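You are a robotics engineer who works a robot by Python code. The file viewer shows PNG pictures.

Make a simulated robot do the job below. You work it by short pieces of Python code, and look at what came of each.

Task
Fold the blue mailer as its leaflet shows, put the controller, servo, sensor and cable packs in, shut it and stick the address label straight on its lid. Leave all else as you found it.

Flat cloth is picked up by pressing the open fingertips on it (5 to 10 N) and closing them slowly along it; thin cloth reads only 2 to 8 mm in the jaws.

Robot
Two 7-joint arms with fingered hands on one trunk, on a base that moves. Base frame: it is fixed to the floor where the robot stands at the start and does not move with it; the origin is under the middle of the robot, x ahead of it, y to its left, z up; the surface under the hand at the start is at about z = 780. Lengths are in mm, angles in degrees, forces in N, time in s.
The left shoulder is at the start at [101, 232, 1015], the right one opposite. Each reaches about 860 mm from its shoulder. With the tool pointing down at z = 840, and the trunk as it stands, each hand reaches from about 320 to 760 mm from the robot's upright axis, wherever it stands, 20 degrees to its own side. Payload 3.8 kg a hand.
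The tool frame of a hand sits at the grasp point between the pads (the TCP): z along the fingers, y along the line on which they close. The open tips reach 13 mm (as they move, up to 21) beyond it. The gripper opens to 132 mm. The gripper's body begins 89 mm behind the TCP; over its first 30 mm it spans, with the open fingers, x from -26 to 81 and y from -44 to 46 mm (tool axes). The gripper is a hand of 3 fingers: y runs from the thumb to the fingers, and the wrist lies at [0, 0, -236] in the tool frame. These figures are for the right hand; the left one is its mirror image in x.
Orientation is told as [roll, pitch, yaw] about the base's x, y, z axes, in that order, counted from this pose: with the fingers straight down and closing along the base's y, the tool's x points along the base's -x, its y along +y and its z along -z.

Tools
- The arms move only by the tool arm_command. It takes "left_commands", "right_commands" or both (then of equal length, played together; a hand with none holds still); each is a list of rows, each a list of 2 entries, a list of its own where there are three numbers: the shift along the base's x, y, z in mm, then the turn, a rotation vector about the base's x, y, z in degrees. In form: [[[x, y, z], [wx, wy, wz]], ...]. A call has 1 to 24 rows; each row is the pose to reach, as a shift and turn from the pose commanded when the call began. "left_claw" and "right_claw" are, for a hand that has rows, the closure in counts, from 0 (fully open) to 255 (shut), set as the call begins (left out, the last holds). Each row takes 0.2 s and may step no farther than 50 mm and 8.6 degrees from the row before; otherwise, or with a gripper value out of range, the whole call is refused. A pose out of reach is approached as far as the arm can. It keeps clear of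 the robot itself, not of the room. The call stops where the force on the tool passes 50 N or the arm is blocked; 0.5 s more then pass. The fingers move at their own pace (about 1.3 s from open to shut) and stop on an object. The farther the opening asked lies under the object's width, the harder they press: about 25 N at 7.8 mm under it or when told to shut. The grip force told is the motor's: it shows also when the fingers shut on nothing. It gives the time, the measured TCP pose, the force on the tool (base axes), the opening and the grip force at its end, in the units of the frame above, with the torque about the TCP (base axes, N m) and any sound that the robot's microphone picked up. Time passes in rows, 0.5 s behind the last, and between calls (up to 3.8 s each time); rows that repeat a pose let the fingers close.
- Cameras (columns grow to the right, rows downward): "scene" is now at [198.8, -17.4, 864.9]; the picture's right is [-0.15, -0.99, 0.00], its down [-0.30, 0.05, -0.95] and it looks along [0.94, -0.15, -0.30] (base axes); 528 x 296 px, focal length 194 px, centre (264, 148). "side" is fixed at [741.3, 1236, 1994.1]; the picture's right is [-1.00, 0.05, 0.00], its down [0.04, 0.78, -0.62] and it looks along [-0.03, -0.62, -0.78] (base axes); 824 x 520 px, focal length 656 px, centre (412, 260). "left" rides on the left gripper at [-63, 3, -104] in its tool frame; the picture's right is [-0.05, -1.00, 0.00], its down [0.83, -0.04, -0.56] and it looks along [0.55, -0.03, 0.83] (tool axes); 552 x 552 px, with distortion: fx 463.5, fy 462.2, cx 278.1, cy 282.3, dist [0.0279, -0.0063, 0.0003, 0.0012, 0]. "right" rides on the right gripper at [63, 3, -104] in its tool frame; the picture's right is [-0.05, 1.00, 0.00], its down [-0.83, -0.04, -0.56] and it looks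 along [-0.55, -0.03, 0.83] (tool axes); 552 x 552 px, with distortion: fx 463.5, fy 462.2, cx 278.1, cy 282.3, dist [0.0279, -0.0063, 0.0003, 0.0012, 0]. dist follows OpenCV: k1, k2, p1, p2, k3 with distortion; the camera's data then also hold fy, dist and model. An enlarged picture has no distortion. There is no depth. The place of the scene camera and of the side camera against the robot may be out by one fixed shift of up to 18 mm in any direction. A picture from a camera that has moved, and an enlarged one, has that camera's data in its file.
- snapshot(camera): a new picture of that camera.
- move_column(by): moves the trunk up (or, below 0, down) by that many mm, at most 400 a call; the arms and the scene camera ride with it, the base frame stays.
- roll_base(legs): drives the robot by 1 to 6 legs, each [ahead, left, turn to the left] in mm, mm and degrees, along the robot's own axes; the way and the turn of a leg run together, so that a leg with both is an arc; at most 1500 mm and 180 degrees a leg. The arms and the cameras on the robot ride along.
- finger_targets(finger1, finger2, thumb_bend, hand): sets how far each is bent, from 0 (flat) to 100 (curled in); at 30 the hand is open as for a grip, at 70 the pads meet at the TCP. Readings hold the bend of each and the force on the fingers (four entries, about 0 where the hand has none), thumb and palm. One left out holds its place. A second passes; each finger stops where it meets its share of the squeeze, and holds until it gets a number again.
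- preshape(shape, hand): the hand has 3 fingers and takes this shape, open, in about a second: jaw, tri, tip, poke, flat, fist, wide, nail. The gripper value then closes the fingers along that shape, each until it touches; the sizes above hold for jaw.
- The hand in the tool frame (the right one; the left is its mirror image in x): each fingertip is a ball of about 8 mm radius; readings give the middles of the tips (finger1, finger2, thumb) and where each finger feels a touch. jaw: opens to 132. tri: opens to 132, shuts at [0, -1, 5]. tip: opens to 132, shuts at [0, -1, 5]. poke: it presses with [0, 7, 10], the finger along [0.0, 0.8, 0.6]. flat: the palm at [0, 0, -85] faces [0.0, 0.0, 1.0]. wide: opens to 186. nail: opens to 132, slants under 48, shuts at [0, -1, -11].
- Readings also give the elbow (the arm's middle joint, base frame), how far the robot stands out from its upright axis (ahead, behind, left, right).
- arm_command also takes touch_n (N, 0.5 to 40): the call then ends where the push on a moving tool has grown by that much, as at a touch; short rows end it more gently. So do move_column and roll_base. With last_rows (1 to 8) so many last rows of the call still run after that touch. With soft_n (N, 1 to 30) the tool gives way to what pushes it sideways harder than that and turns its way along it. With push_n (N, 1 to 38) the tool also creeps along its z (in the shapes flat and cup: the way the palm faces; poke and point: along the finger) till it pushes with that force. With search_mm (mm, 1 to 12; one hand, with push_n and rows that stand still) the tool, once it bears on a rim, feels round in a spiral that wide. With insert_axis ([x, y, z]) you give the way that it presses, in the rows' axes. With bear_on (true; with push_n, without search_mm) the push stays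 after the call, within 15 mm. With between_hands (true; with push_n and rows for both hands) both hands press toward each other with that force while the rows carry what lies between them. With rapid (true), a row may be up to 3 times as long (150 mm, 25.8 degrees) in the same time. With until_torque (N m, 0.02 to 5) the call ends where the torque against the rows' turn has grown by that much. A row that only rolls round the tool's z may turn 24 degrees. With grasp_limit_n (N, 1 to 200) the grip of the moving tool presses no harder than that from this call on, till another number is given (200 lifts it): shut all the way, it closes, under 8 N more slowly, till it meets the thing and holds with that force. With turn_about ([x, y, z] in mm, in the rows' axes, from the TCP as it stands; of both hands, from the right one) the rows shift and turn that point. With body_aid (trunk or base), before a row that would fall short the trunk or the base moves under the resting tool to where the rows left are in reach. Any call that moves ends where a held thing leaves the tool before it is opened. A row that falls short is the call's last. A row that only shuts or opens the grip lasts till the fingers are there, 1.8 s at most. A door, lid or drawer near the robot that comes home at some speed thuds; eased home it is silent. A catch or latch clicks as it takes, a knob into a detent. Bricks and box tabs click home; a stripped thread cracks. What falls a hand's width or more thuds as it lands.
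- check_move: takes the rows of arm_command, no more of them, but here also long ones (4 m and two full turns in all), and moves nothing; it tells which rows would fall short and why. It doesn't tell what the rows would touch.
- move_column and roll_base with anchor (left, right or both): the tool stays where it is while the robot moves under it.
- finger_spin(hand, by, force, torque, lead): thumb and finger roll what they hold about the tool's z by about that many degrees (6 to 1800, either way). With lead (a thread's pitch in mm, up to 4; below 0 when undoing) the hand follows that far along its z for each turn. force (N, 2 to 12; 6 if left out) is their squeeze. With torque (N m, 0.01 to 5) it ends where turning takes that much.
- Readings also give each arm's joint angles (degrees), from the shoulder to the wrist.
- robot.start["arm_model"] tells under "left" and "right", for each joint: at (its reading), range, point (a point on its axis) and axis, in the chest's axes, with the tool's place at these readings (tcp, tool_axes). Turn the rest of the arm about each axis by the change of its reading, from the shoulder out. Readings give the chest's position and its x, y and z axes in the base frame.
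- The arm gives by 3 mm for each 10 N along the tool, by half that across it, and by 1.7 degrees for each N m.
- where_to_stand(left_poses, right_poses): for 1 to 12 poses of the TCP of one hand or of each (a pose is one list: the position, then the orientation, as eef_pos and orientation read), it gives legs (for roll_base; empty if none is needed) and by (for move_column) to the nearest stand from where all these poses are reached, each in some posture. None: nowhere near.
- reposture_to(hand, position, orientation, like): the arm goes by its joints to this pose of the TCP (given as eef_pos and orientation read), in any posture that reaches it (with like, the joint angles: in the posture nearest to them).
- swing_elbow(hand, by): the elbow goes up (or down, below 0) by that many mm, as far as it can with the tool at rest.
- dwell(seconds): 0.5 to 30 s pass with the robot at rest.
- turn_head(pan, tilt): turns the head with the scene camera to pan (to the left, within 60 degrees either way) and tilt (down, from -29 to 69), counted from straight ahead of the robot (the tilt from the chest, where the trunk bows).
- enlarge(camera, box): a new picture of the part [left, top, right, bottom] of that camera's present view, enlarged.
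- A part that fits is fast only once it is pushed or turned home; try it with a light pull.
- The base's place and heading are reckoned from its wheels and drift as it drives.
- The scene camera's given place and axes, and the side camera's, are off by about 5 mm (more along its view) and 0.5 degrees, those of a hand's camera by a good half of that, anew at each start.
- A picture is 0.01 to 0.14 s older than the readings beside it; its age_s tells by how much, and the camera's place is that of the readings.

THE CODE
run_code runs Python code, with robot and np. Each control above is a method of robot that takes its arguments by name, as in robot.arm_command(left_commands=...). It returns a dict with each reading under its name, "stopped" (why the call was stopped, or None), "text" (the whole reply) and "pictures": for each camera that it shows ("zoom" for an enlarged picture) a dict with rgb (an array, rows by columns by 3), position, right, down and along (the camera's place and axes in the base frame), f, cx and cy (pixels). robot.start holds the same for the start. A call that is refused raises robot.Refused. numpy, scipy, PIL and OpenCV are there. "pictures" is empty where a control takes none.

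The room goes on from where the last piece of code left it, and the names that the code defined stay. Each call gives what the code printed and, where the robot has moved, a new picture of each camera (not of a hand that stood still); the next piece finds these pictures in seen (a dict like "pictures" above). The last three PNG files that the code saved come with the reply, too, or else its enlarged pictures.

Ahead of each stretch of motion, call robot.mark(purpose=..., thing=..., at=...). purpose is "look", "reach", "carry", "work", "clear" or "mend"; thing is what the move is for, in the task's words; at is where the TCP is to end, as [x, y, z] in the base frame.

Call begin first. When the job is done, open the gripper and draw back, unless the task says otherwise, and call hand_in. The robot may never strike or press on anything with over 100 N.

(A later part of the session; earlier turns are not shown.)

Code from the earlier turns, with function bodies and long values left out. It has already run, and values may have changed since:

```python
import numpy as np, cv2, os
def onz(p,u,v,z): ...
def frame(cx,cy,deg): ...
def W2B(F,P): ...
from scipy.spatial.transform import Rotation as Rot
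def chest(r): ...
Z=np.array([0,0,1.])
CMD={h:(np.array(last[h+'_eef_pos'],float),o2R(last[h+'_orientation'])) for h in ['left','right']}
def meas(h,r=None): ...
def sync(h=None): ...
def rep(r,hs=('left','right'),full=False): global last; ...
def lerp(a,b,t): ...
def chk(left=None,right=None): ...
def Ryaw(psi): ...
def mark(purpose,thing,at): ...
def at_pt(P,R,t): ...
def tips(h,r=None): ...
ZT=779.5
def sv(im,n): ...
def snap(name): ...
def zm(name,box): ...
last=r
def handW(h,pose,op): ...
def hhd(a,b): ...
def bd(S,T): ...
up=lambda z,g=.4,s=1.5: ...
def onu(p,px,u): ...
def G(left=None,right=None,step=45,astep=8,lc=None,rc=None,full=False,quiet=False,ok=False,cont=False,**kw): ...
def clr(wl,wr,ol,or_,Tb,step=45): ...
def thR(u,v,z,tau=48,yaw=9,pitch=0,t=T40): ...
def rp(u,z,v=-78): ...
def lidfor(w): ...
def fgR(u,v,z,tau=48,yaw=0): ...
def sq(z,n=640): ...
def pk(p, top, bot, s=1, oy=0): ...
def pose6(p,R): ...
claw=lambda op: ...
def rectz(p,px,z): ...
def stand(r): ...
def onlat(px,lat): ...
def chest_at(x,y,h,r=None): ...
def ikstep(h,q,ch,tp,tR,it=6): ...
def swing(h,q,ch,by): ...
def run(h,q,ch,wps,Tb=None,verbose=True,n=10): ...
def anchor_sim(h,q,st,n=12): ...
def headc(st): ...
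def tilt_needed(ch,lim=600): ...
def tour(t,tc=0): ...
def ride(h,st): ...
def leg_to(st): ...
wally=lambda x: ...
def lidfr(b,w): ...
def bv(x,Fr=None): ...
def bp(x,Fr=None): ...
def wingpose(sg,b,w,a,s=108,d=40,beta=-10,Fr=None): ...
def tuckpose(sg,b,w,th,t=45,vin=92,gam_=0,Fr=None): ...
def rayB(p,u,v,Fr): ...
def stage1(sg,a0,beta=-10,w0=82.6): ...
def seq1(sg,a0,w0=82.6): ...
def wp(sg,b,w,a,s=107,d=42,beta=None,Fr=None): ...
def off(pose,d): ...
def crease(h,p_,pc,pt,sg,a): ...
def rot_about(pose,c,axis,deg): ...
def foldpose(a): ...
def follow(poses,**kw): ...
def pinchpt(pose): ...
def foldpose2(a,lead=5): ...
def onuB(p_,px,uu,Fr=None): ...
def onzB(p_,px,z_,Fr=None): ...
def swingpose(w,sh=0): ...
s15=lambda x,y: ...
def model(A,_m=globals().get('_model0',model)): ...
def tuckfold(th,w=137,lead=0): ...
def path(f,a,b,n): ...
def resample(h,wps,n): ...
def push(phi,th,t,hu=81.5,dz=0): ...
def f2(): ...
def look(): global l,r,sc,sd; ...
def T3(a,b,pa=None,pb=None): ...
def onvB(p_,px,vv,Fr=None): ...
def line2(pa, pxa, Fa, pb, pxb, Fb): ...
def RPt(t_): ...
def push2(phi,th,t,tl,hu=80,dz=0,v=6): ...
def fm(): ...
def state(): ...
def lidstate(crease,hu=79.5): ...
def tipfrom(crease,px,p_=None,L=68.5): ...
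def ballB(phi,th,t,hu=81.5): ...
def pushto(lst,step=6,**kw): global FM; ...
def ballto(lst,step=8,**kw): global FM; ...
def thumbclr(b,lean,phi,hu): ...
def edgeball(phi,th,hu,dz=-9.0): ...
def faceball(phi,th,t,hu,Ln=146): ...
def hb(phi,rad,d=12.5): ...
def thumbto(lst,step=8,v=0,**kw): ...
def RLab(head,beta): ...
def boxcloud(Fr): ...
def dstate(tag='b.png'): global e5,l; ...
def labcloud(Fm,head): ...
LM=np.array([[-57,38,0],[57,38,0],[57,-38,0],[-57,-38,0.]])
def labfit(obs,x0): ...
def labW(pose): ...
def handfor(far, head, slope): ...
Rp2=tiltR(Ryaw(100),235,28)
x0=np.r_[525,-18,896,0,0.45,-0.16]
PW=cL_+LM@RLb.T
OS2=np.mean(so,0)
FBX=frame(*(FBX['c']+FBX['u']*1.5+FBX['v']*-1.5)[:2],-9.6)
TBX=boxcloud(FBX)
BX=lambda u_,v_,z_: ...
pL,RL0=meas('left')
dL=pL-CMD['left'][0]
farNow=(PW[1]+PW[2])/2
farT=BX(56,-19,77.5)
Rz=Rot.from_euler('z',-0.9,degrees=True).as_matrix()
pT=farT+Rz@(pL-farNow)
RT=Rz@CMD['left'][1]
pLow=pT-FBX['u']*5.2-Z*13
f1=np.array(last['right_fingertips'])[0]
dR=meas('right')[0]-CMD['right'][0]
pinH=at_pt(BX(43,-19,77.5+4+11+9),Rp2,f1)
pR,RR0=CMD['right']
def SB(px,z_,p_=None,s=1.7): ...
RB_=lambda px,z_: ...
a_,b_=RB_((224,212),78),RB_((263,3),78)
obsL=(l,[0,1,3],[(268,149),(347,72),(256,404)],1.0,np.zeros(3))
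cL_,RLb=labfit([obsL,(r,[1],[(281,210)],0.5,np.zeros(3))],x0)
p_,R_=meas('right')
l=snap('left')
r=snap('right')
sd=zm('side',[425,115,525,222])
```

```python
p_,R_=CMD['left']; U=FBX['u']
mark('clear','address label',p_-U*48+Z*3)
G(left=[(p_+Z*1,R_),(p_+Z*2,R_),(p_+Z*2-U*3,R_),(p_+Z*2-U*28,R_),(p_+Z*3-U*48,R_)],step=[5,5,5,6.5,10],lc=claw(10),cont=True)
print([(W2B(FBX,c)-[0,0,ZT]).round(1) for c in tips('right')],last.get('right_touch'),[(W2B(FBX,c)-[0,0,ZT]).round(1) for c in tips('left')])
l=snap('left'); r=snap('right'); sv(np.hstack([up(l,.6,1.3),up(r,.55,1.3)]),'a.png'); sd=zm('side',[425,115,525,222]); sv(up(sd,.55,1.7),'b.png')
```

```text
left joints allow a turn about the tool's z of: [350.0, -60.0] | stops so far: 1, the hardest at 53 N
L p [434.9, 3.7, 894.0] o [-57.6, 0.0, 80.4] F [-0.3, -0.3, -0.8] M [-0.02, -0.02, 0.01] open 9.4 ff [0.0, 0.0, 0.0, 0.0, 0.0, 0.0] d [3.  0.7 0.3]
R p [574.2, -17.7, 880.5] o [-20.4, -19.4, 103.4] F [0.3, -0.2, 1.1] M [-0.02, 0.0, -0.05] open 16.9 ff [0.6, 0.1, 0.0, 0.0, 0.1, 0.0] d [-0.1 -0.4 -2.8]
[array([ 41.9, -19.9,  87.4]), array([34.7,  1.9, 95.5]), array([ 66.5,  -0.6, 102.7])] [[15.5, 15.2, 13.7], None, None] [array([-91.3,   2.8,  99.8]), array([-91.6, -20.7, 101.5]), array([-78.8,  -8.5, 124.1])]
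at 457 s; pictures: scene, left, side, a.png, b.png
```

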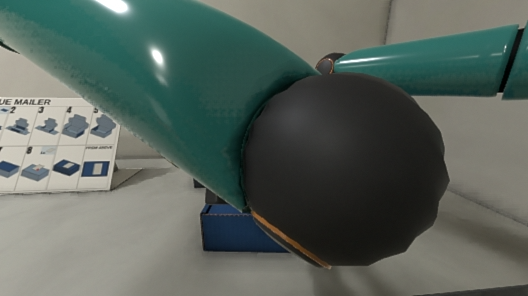

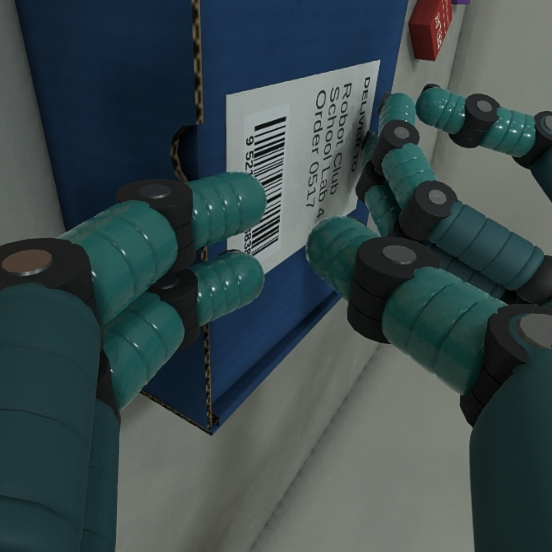

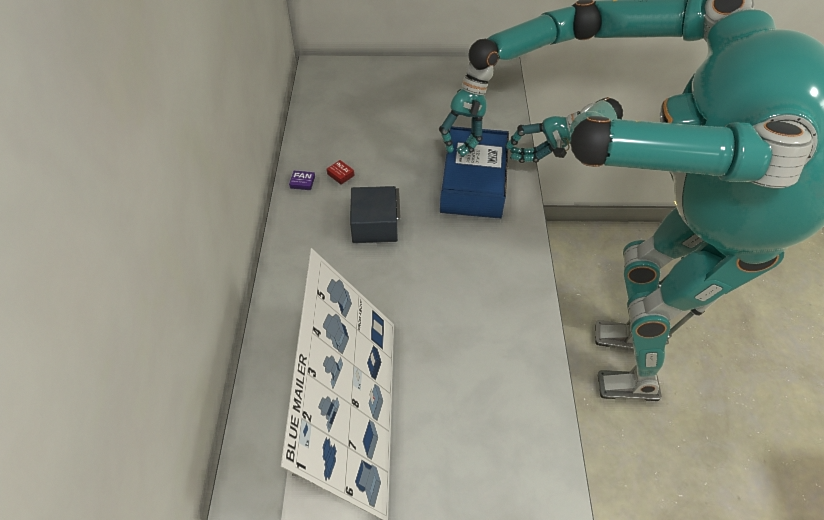

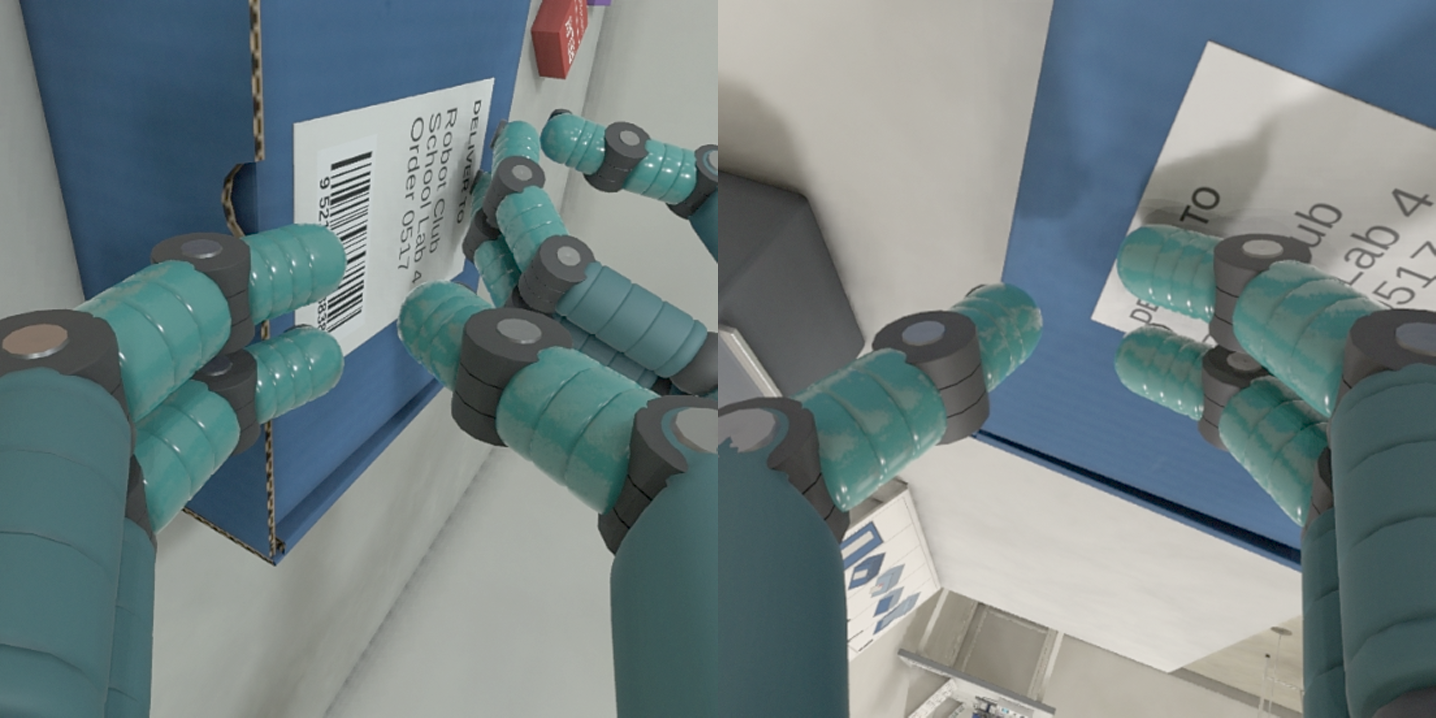

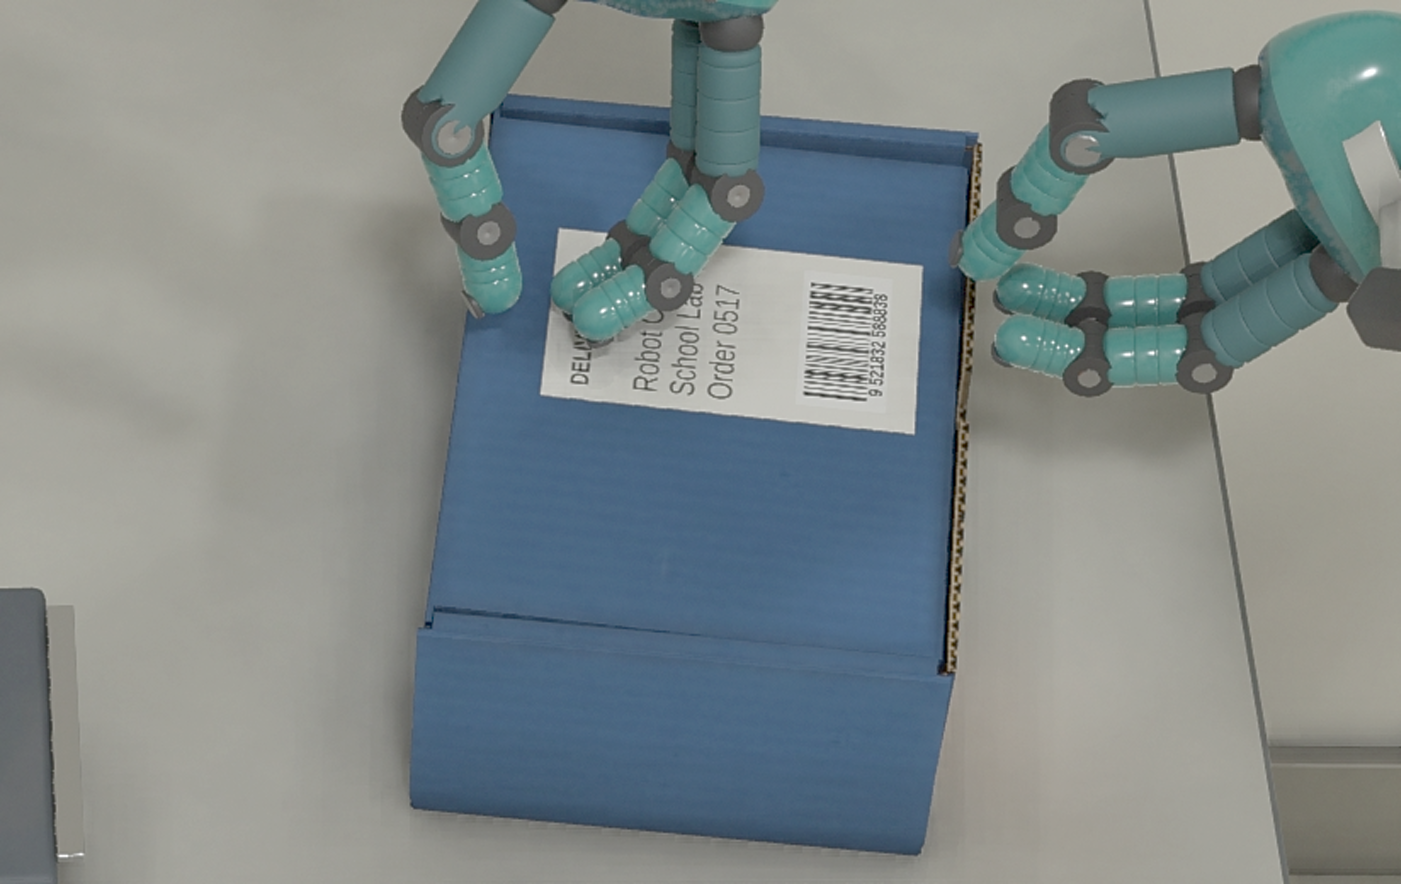

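```python
C=[SB((915,435),73.5),SB((540,395),76.5),SB((558,228),76.5),SB((923,266),73.5)]
print(C,np.mean(C,0).round(1)); print('long edges',[np.degrees(np.arctan2(*(C[i]-C[j])[[1,0]])).round(1) for i,j in((1,0),(2,3))],'short',[np.degrees(np.arctan2((C[i]-C[j])[0],(C[j]-C[i])[1])).round(1) for i,j in((2,1),(3,0))])
print('box',[SB(p,78.5) for p in [(418,629),(952,677),(979,134),(502,94)]])
print('lid right edge',SB((499,116),77.5),SB((965,165),72),SB((965,165),74))
print('lid left edge',SB((436,607),77.5),SB((940,660),73))
```

```text
[array([-63. ,  14.8,  73.5]), array([50.9, 15. , 76.5]), array([ 51.4, -61. ,  76.5]), array([-62.6, -61.3,  73.5])] [ -5.8 -23.1  75. ]
long edges [np.float64(0.1), np.float64(0.2)] short [np.float64(0.4), np.float64(0.3)]
box [array([ 78.1, 120.1,  78.5]), array([-77.1, 119.8,  78.5]), array([ -77.5, -120. ,   78.5]), array([  74.1, -119.9,   78.5])]
lid right edge [  74.2 -110.3   77.5] [ -74.1 -112.2   72. ] [ -73.9 -109.9   74. ]
lid left edge [ 73.8 109.5  77.5] [-73.9 108.   73. ]
at 457 s; pictures: none, as the robot has not moved
```

```python
pL,RL0=CMD['left']; pR_keep=meas('right')
wl=[(pL+[5,45,25],RLab(-9,38)),(np.array([490,160,925.]),RLab(-5,52)),(np.array([530,270,925.]),RLab(0,65))]
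sq_=clr(wl,None,100,16,TBX,step=30); run('left',np.array(last['left_joint angles']),chest(last),wl,TBX)
wl0=[(pL+[0,10,22],RLab(-9,35))]+[(wl[0][0]+[0,10,20],wl[0][1]),(wl[1][0]+[0,0,20],wl[1][1]),(wl[2][0]+[0,0,10],wl[2][1])]
clr(wl0,None,100,16,TBX,step=30); chk(wl0)
```

```text
[(57, 36, 0), (71, 41, 0), (81, 38, 0), (96, 34, 0), (113, 32, 0), (133, 29, 0), (155, 32, 0), (176, 49, 0), (193, 72, 0), (213, 97, 0), (234, 109, 0)]
[437.  48. 919.] wall 799 err 0.0 forearm 221 q [ 106.   34.  -98.  120. -146.   90.  120.] el [ 358.  330. 1184.]
[490. 160. 925.] wall 859 err 0.0 forearm 236 q [ 106.   57.  -96.  120. -130.   73.  103.] el [ 338.  451. 1220.]
[530. 270. 925.] wall 975 err 0.0 forearm 238 q [ 106.   71.  -97.  110. -108.   63.   79.] el [ 301.  522. 1236.]
[(52, 37, 0), (63, 43, 0), (75, 51, 0), (89, 48, 0), (108, 46, 0), (131, 45, 0), (155, 47, 0), (179, 60, 0), (195, 79, 0), (214, 102, 0), (236, 119, 0)]
chk: every row is in reach
at 457 s; pictures: scene, side
```

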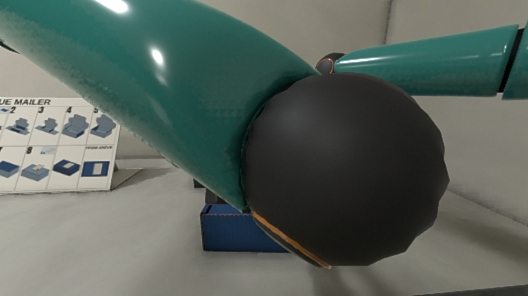

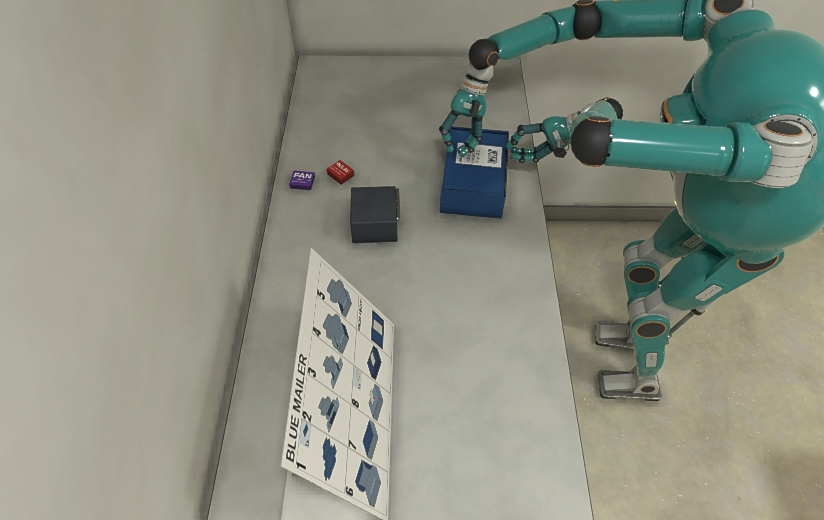

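```python
mark('clear','address label',wl0[-1][0])
G(left=wl0,step=[25,40,45,45],lc=0,quiet=True,cont=True)
sync(); p_,R_=meas('right'); c0_=W2B(FBX,tips('right')[0])
def rubpose(u_,v_): return (p_+FBX['u']*(u_-c0_[0])+FBX['v']*(v_-c0_[1])+Z*(u_-c0_[0])*0.026,R_)
mark('work','address label',rubpose(-50,-48)[0])
G(right=[(p_,R_)]*4+[rubpose(39,-48),rubpose(-50,-48)],step=[9]*5+[12],push_n=9,insert_axis=[0,0,-1],ok=True)
print([(W2B(FBX,c)-[0,0,ZT]).round(1) for c in tips('right')],last.get('right_touch'))
r=snap('right'); sv(up(r,.55,1.3),'a.png'); sd=zm('side',[425,115,525,222]); sv(up(sd,.55,1.7),'b.png')
```

```text
left joints allow a turn about the tool's z of: [250.0, -90.0] | stops so far: 1, the hardest at 53 N
L p [529.0, 268.2, 935.8] o [-25.4, 0.0, 90.0] F [-0.3, 0.8, 0.3] M [0.03, -0.01, -0.02] open 131.5 ff [0.0, 0.0, 0.0, 0.0, 0.0, 0.0] d [-1.  -1.8  0.8]
right joints allow a turn about the tool's z of: [360.0, -30.0] | stops so far: 1, the hardest at 53 N
L p [528.7, 268.1, 935.7] o [-25.4, 0.0, 90.0] F [0.4, -0.8, 0.8] M [0.0, -0.03, 0.01] open 131.5 ff [0.0, 0.0, 0.0, 0.0, 0.1, 0.0] d [-0.3 -0.1 -0.1]
R p [480.7, -31.5, 877.9] o [-21.2, -19.2, 103.6] F [4.0, -1.5, 9.5] M [-0.12, -0.02, 0.03] open 15.9 ff [9.9, 0.0, 0.1, 0.0, 0.0, 0.1] d [0. 0. 0.]
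[array([-45.8, -48.3,  85.1]), array([-55.1, -27.3,  92.7]), array([-23.4, -29.8, 100.3])] [[16.6, 13.9, 13.8], None, None]
at 463 s; pictures: scene, right, left, side, a.png, b.png
```

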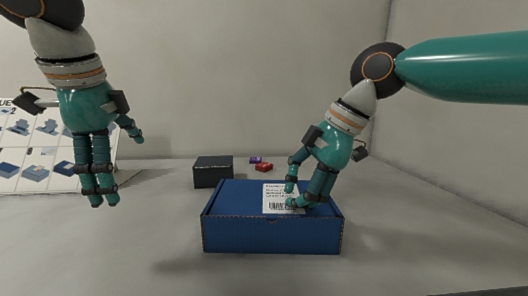

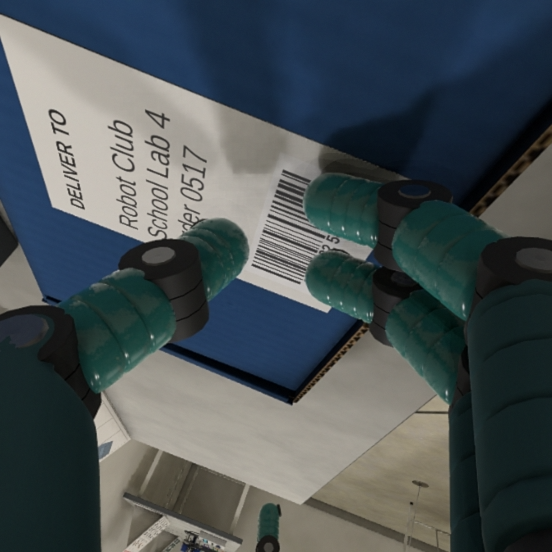

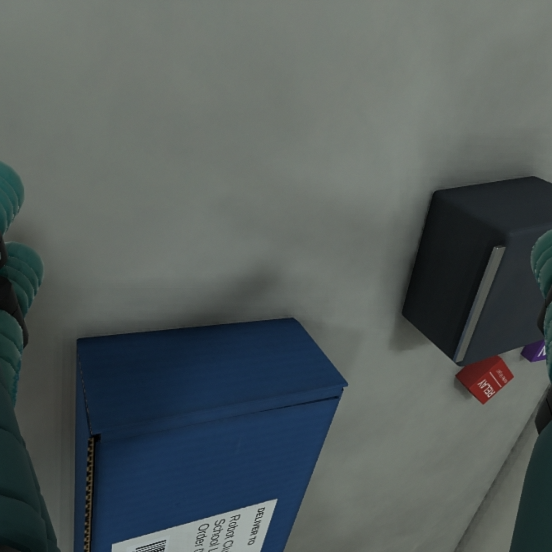

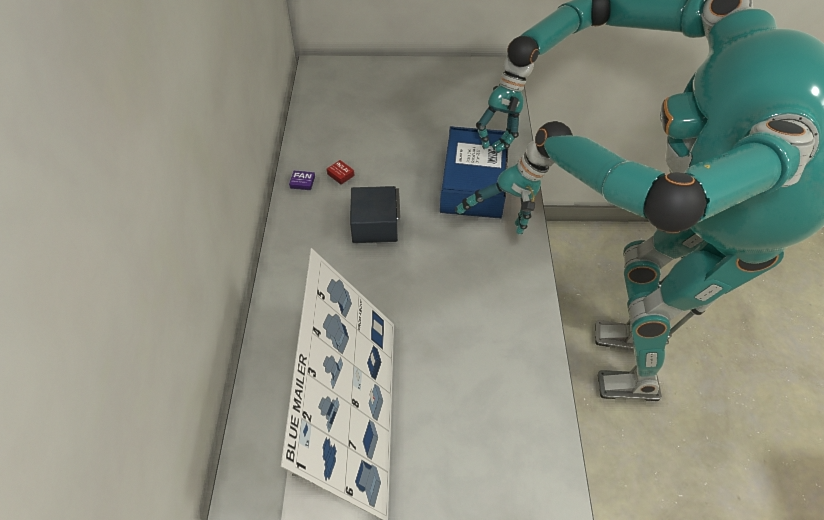

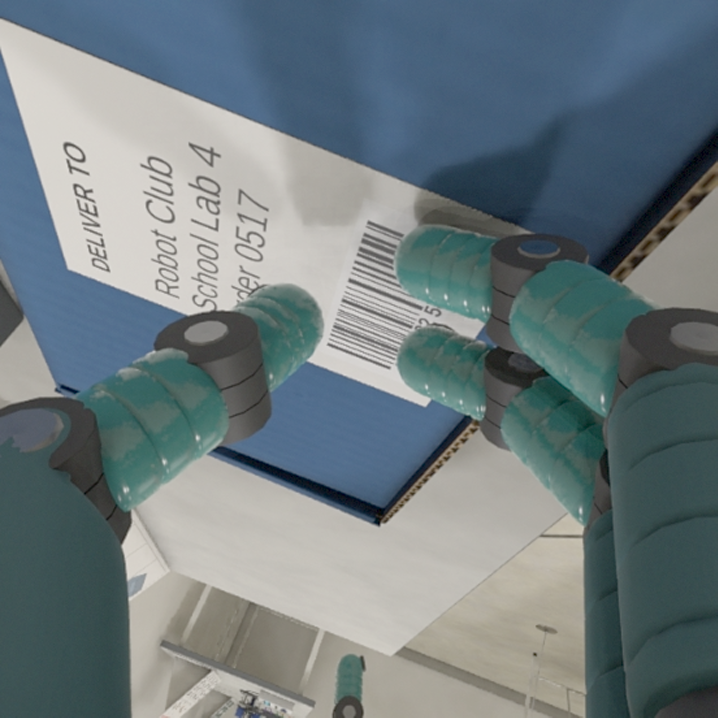

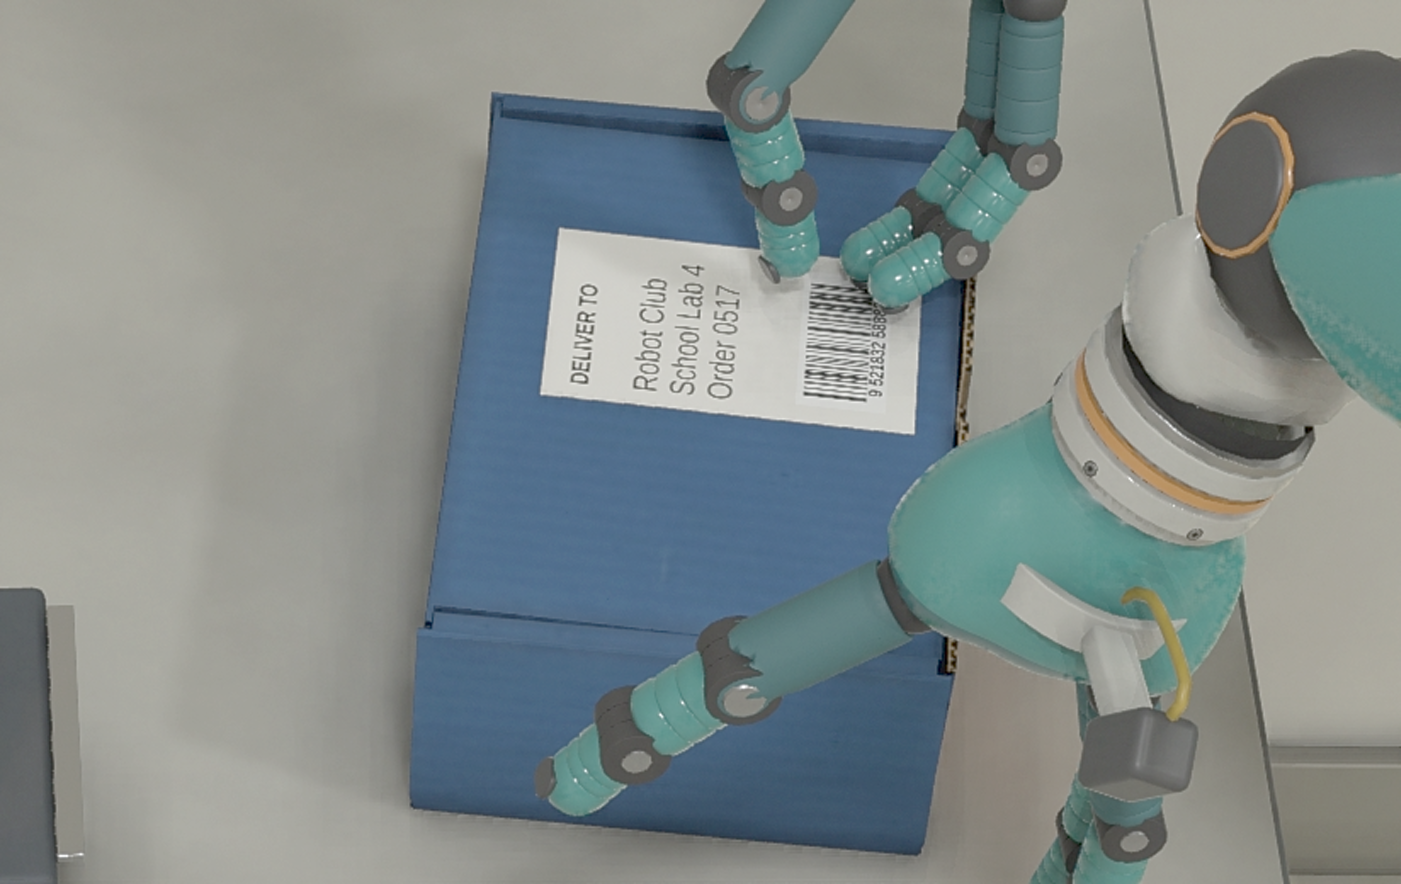

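```python
sync(); p_,R_=meas('right'); c0_=W2B(FBX,tips('right')[0])
wr=[rubpose(-51,-22),rubpose(-50,4),rubpose(38,4),rubpose(-7,-23),rubpose(-7,-23),rubpose(-7,-23)]
print(chk(None,wr))
mark('work','address label',wr[-1][0])
G(right=wr,step=12,push_n=10,insert_axis=[0,0,-1],ok=True)
print([(W2B(FBX,c)-[0,0,ZT]).round(1) for c in tips('right')],last.get('right_touch'))
sd=zm('side',[425,115,525,222]); sv(up(sd,.55,1.7),'b.png')
```

```text
chk: every row is in reach
True
right joints allow a turn about the tool's z of: [360.0, -20.0] | stops so far: 1, the hardest at 53 N
L p [528.5, 268.2, 936.1] o [-25.4, 0.0, 90.0] F [-0.4, -0.3, 0.0] M [0.01, -0.01, 0.01] open 131.5 ff [0.0, 0.0, 0.0, 0.1, 0.0, 0.0] d [-0.2  0.1  0.4]
R p [523.3, -12.1, 875.1] o [-21.3, -19.4, 103.8] F [3.7, 1.3, 10.7] M [-0.09, -0.08, 0.04] open 15.8 ff [11.2, 0.1, 0.0, 0.1, 0.0, 0.1] d [0. 0. 0.]
[array([ -4.2, -22.1,  85. ]), array([-16.3,  -1.1,  89.9]), array([15.4, -3.6, 97.5])] [[15.8, 9.0, 12.2], None, None]
at 468 s; pictures: scene, right, side, b.png
```

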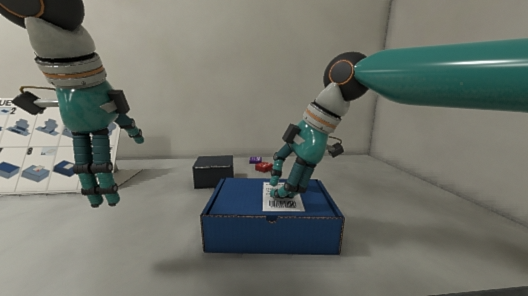

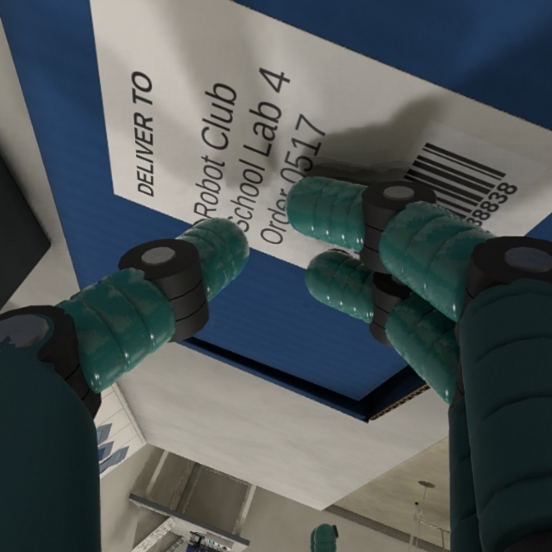

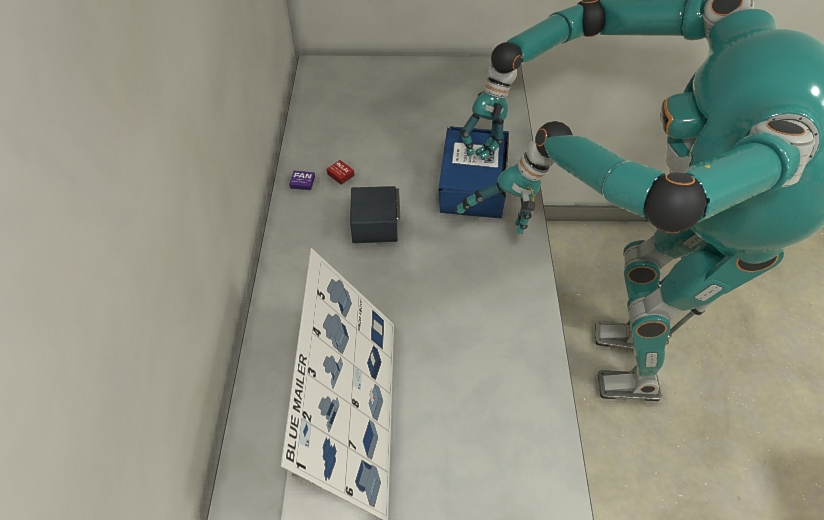

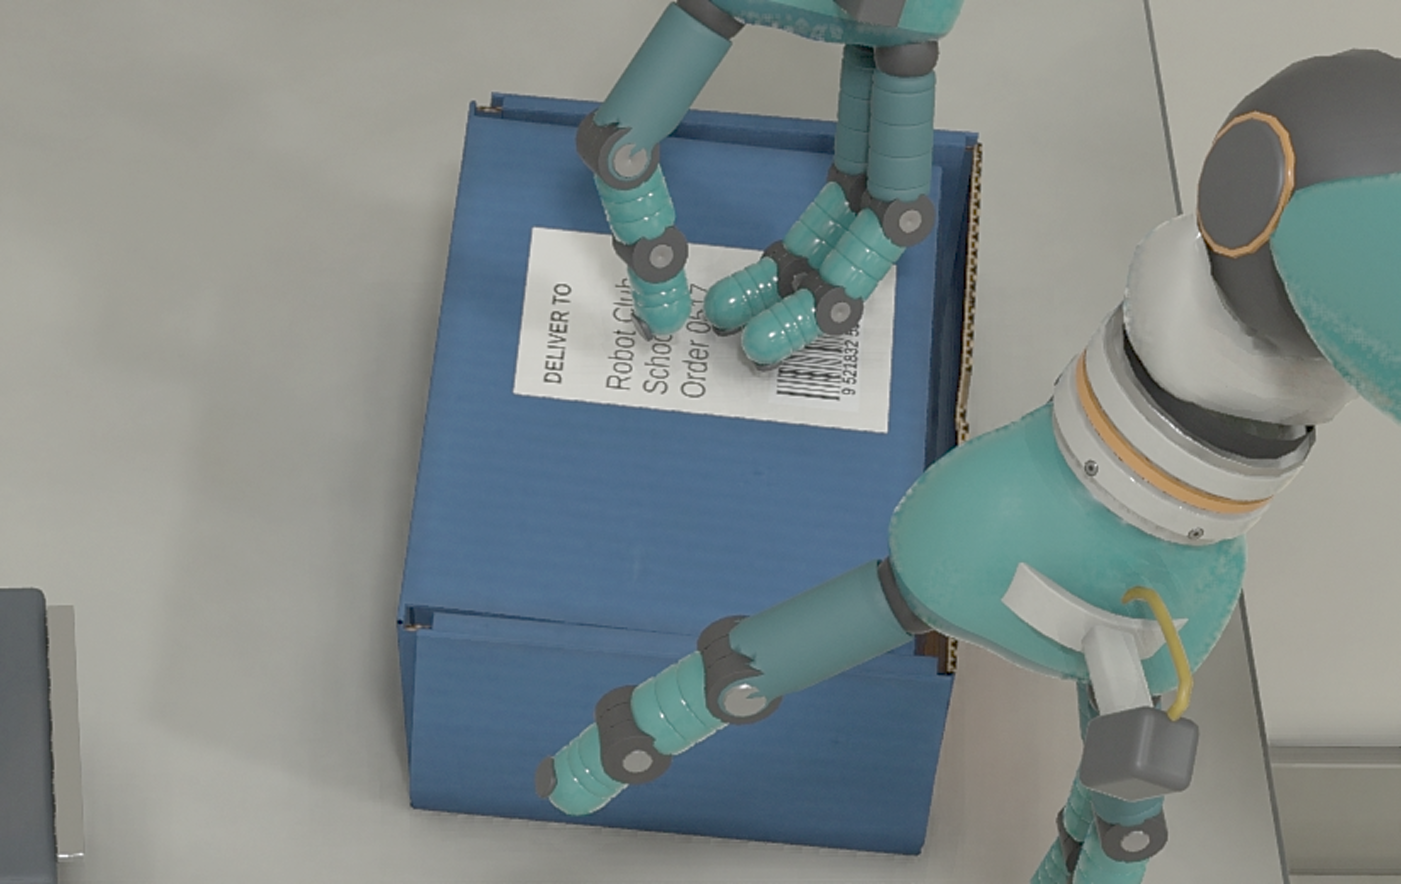

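```python
l=snap('left'); e1=zm('left',[60,280,380,552]); sv(up(e1,.5,1.6),'a.png')
print('lid corners',SB((470,103),78),SB((399,620),78),SB((941,168),74))
sc=zm('scene',[190,165,360,262]); sv(up(sc,.5,2.2),'b.png')
```

```text
lid corners [  83.9 -114.8   78. ] [ 84.  116.7  78. ] [ -66.5 -107.5   74. ]
at 468 s; pictures: a.png, b.png
```

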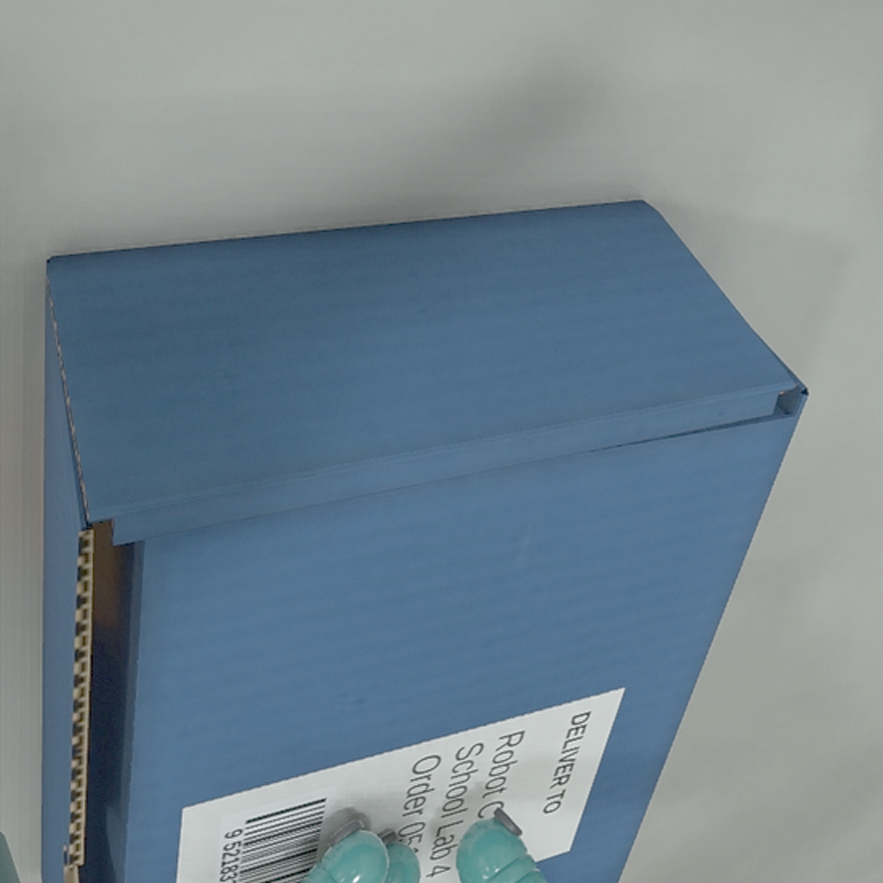

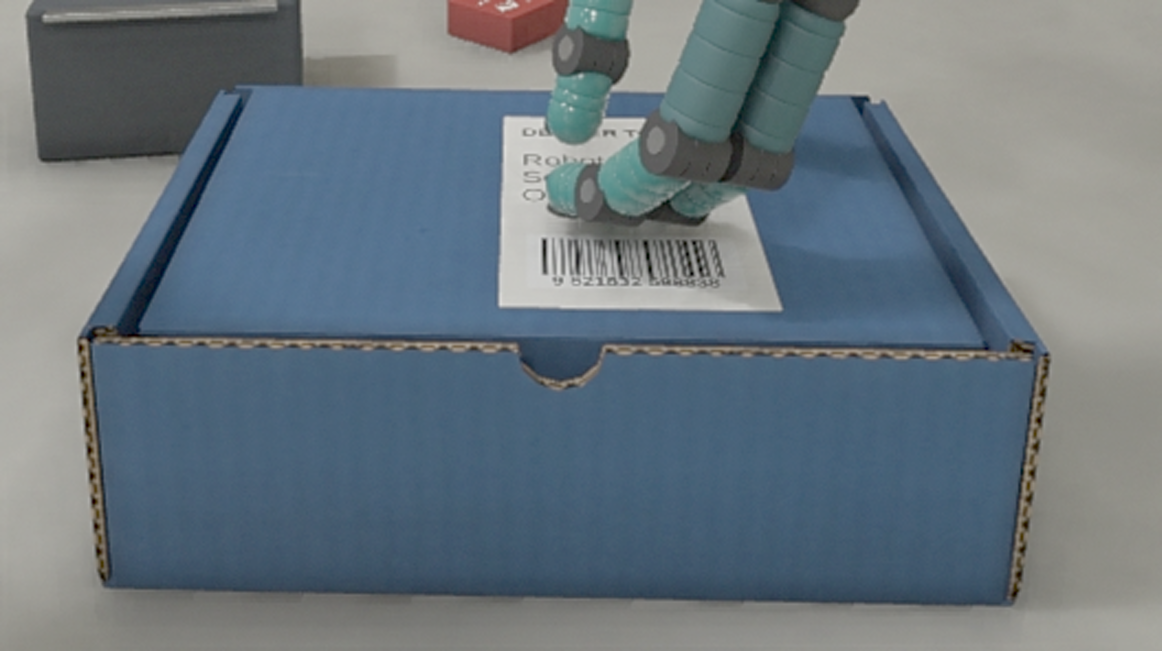

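```python
sync(); p_,R_=meas('right'); RV=Ryaw(80.4)
over=BX(3,-35,112); down=BX(3,-35,66)
wr=[(p_+Z*25,R_),(over,RV)]
chk(None,wr+[(down,RV)])
mark('mend','back wall of the mailer',down)
G(right=wr,step=[13,30],quiet=True,cont=True)
rr=robot.preshape(shape='wide',hand='right'); rep(rr,('right',),True)
print([(W2B(FBX,c)-[0,0,ZT]).round(1) for c in tips('right')])
r=snap('right'); sd=zm('side',[415,100,535,222]); sv(up(sd,.55,1.7),'b.png'); l=snap('left'); sv(np.hstack([up(l,.55,1.3),up(r,.55,1.3)]),'a.png')
```

```text
chk: every row is in reach
right joints allow a turn about the tool's z of: [310.0, -30.0] | stops so far: 1, the hardest at 53 N
R p [518.0, -39.4, 884.9] o [0.7, 0.1, 80.2] F [-0.1, -0.2, 0.3] M [-0.01, 0.02, 0.0] open 16.4 ff [0.1, 0.0, 0.0, 0.1, 0.1, 0.1] d [-3.7 -2.  -6.6]
stops so far: 1, the hardest at 53 N
R p [518.2, -39.3, 885.0] o [0.6, 0.1, 80.3] F [-0.6, 0.0, -0.3] M [0.01, 0.0, 0.01] open 148.1 ff [0.0, 0.0, 0.1, 0.0, 0.0, 0.0] d [-3.5 -1.9 -6.5]
   tips [[12.4, 101.0, -10.8], [-11.1, 99.7, -12.1], [-0.1, -94.5, -9.9]] bend [4.0, 4.0, 34.0] q [93.6, 27.7, -65.3, 55.6, 80.3, -90.8, -134.3] elbow [262.8, -188.9, 1125.0]
[array([-101. ,  -49.6,  117.4]), array([-99.6, -26.1, 118.6]), array([ 94.5, -37.5, 114.4])]
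at 471 s; pictures: scene, right, side, b.png, a.png
```

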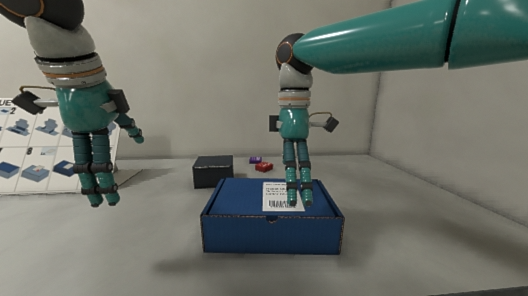

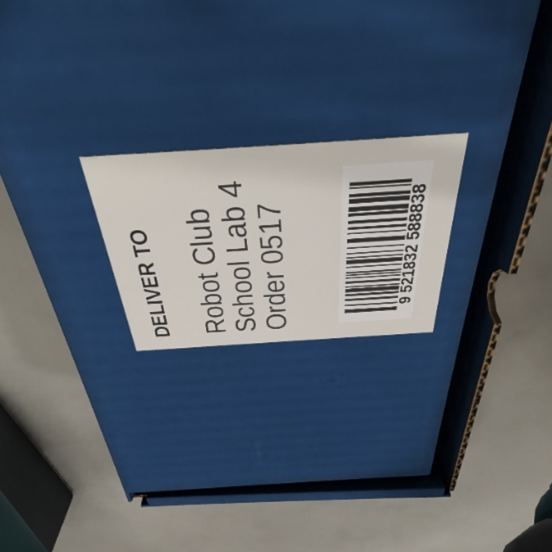

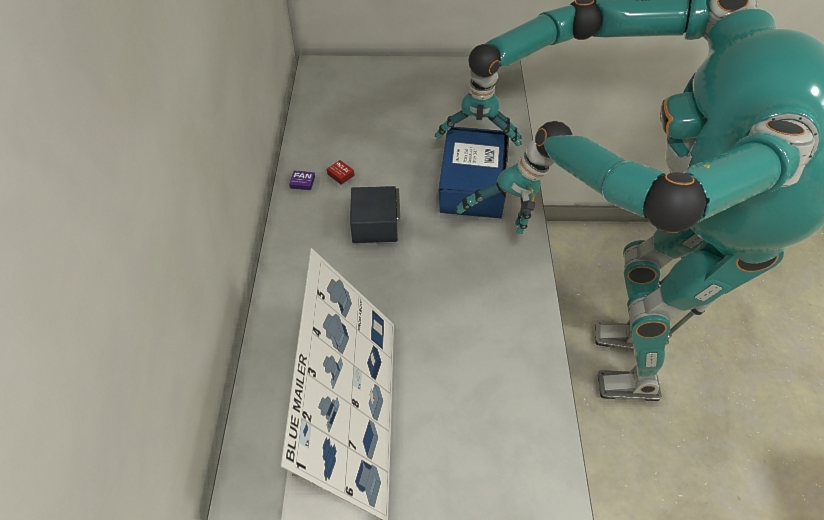

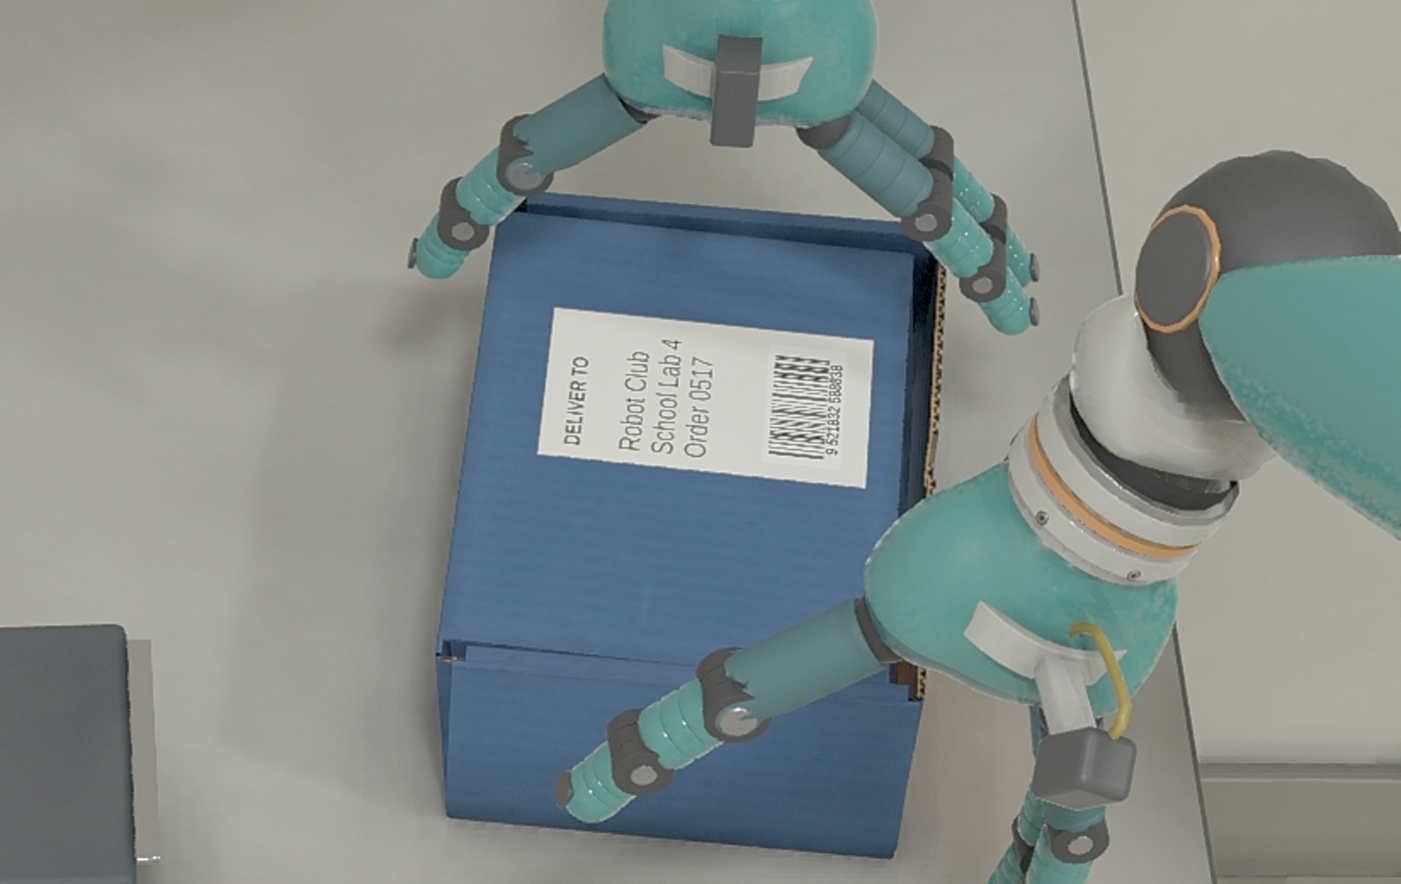

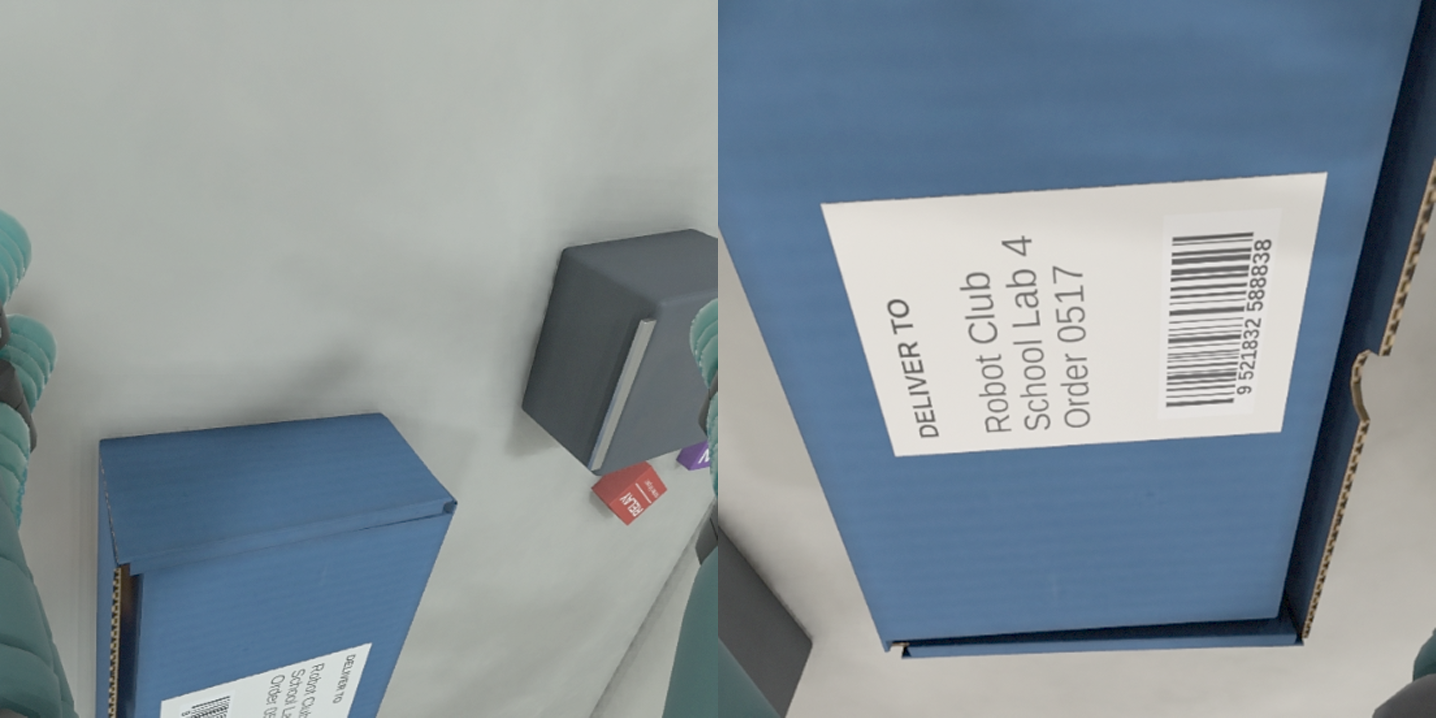

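```python
dR=meas('right')[0]-CMD['right'][0]
G(right=[(BX(3,-35,92)-dR,RV),(BX(3,-35,69)-dR,RV)],step=[14,8],quiet=True,touch_n=4,ok=True)
print([(W2B(FBX,c)-[0,0,ZT]).round(1) for c in tips('right')],last['right_opening'],last['right_bend'])
sd=zm('side',[415,100,535,222]); sv(up(sd,.55,1.7),'b.png')
```

```text
right joints allow a turn about the tool's z of: [310.0, -30.0] | stops so far: 1, the hardest at 53 N
R p [523.8, -35.7, 849.6] o [0.7, 0.1, 80.3] F [0.0, 0.3, -0.1] M [0.0, -0.02, -0.03] open 185.8 ff [0.0, 0.0, 0.0, 0.1, 0.0, 0.1] d [-1.3 -0.1 -5.4]
[array([-97.6, -45.3,  83.9]), array([-97.1, -21. ,  84.6]), array([106.8, -33.7,  84. ])] 185.8 [2.0, 2.0, 0.0]
at 473 s; pictures: scene, right, side, b.png
```

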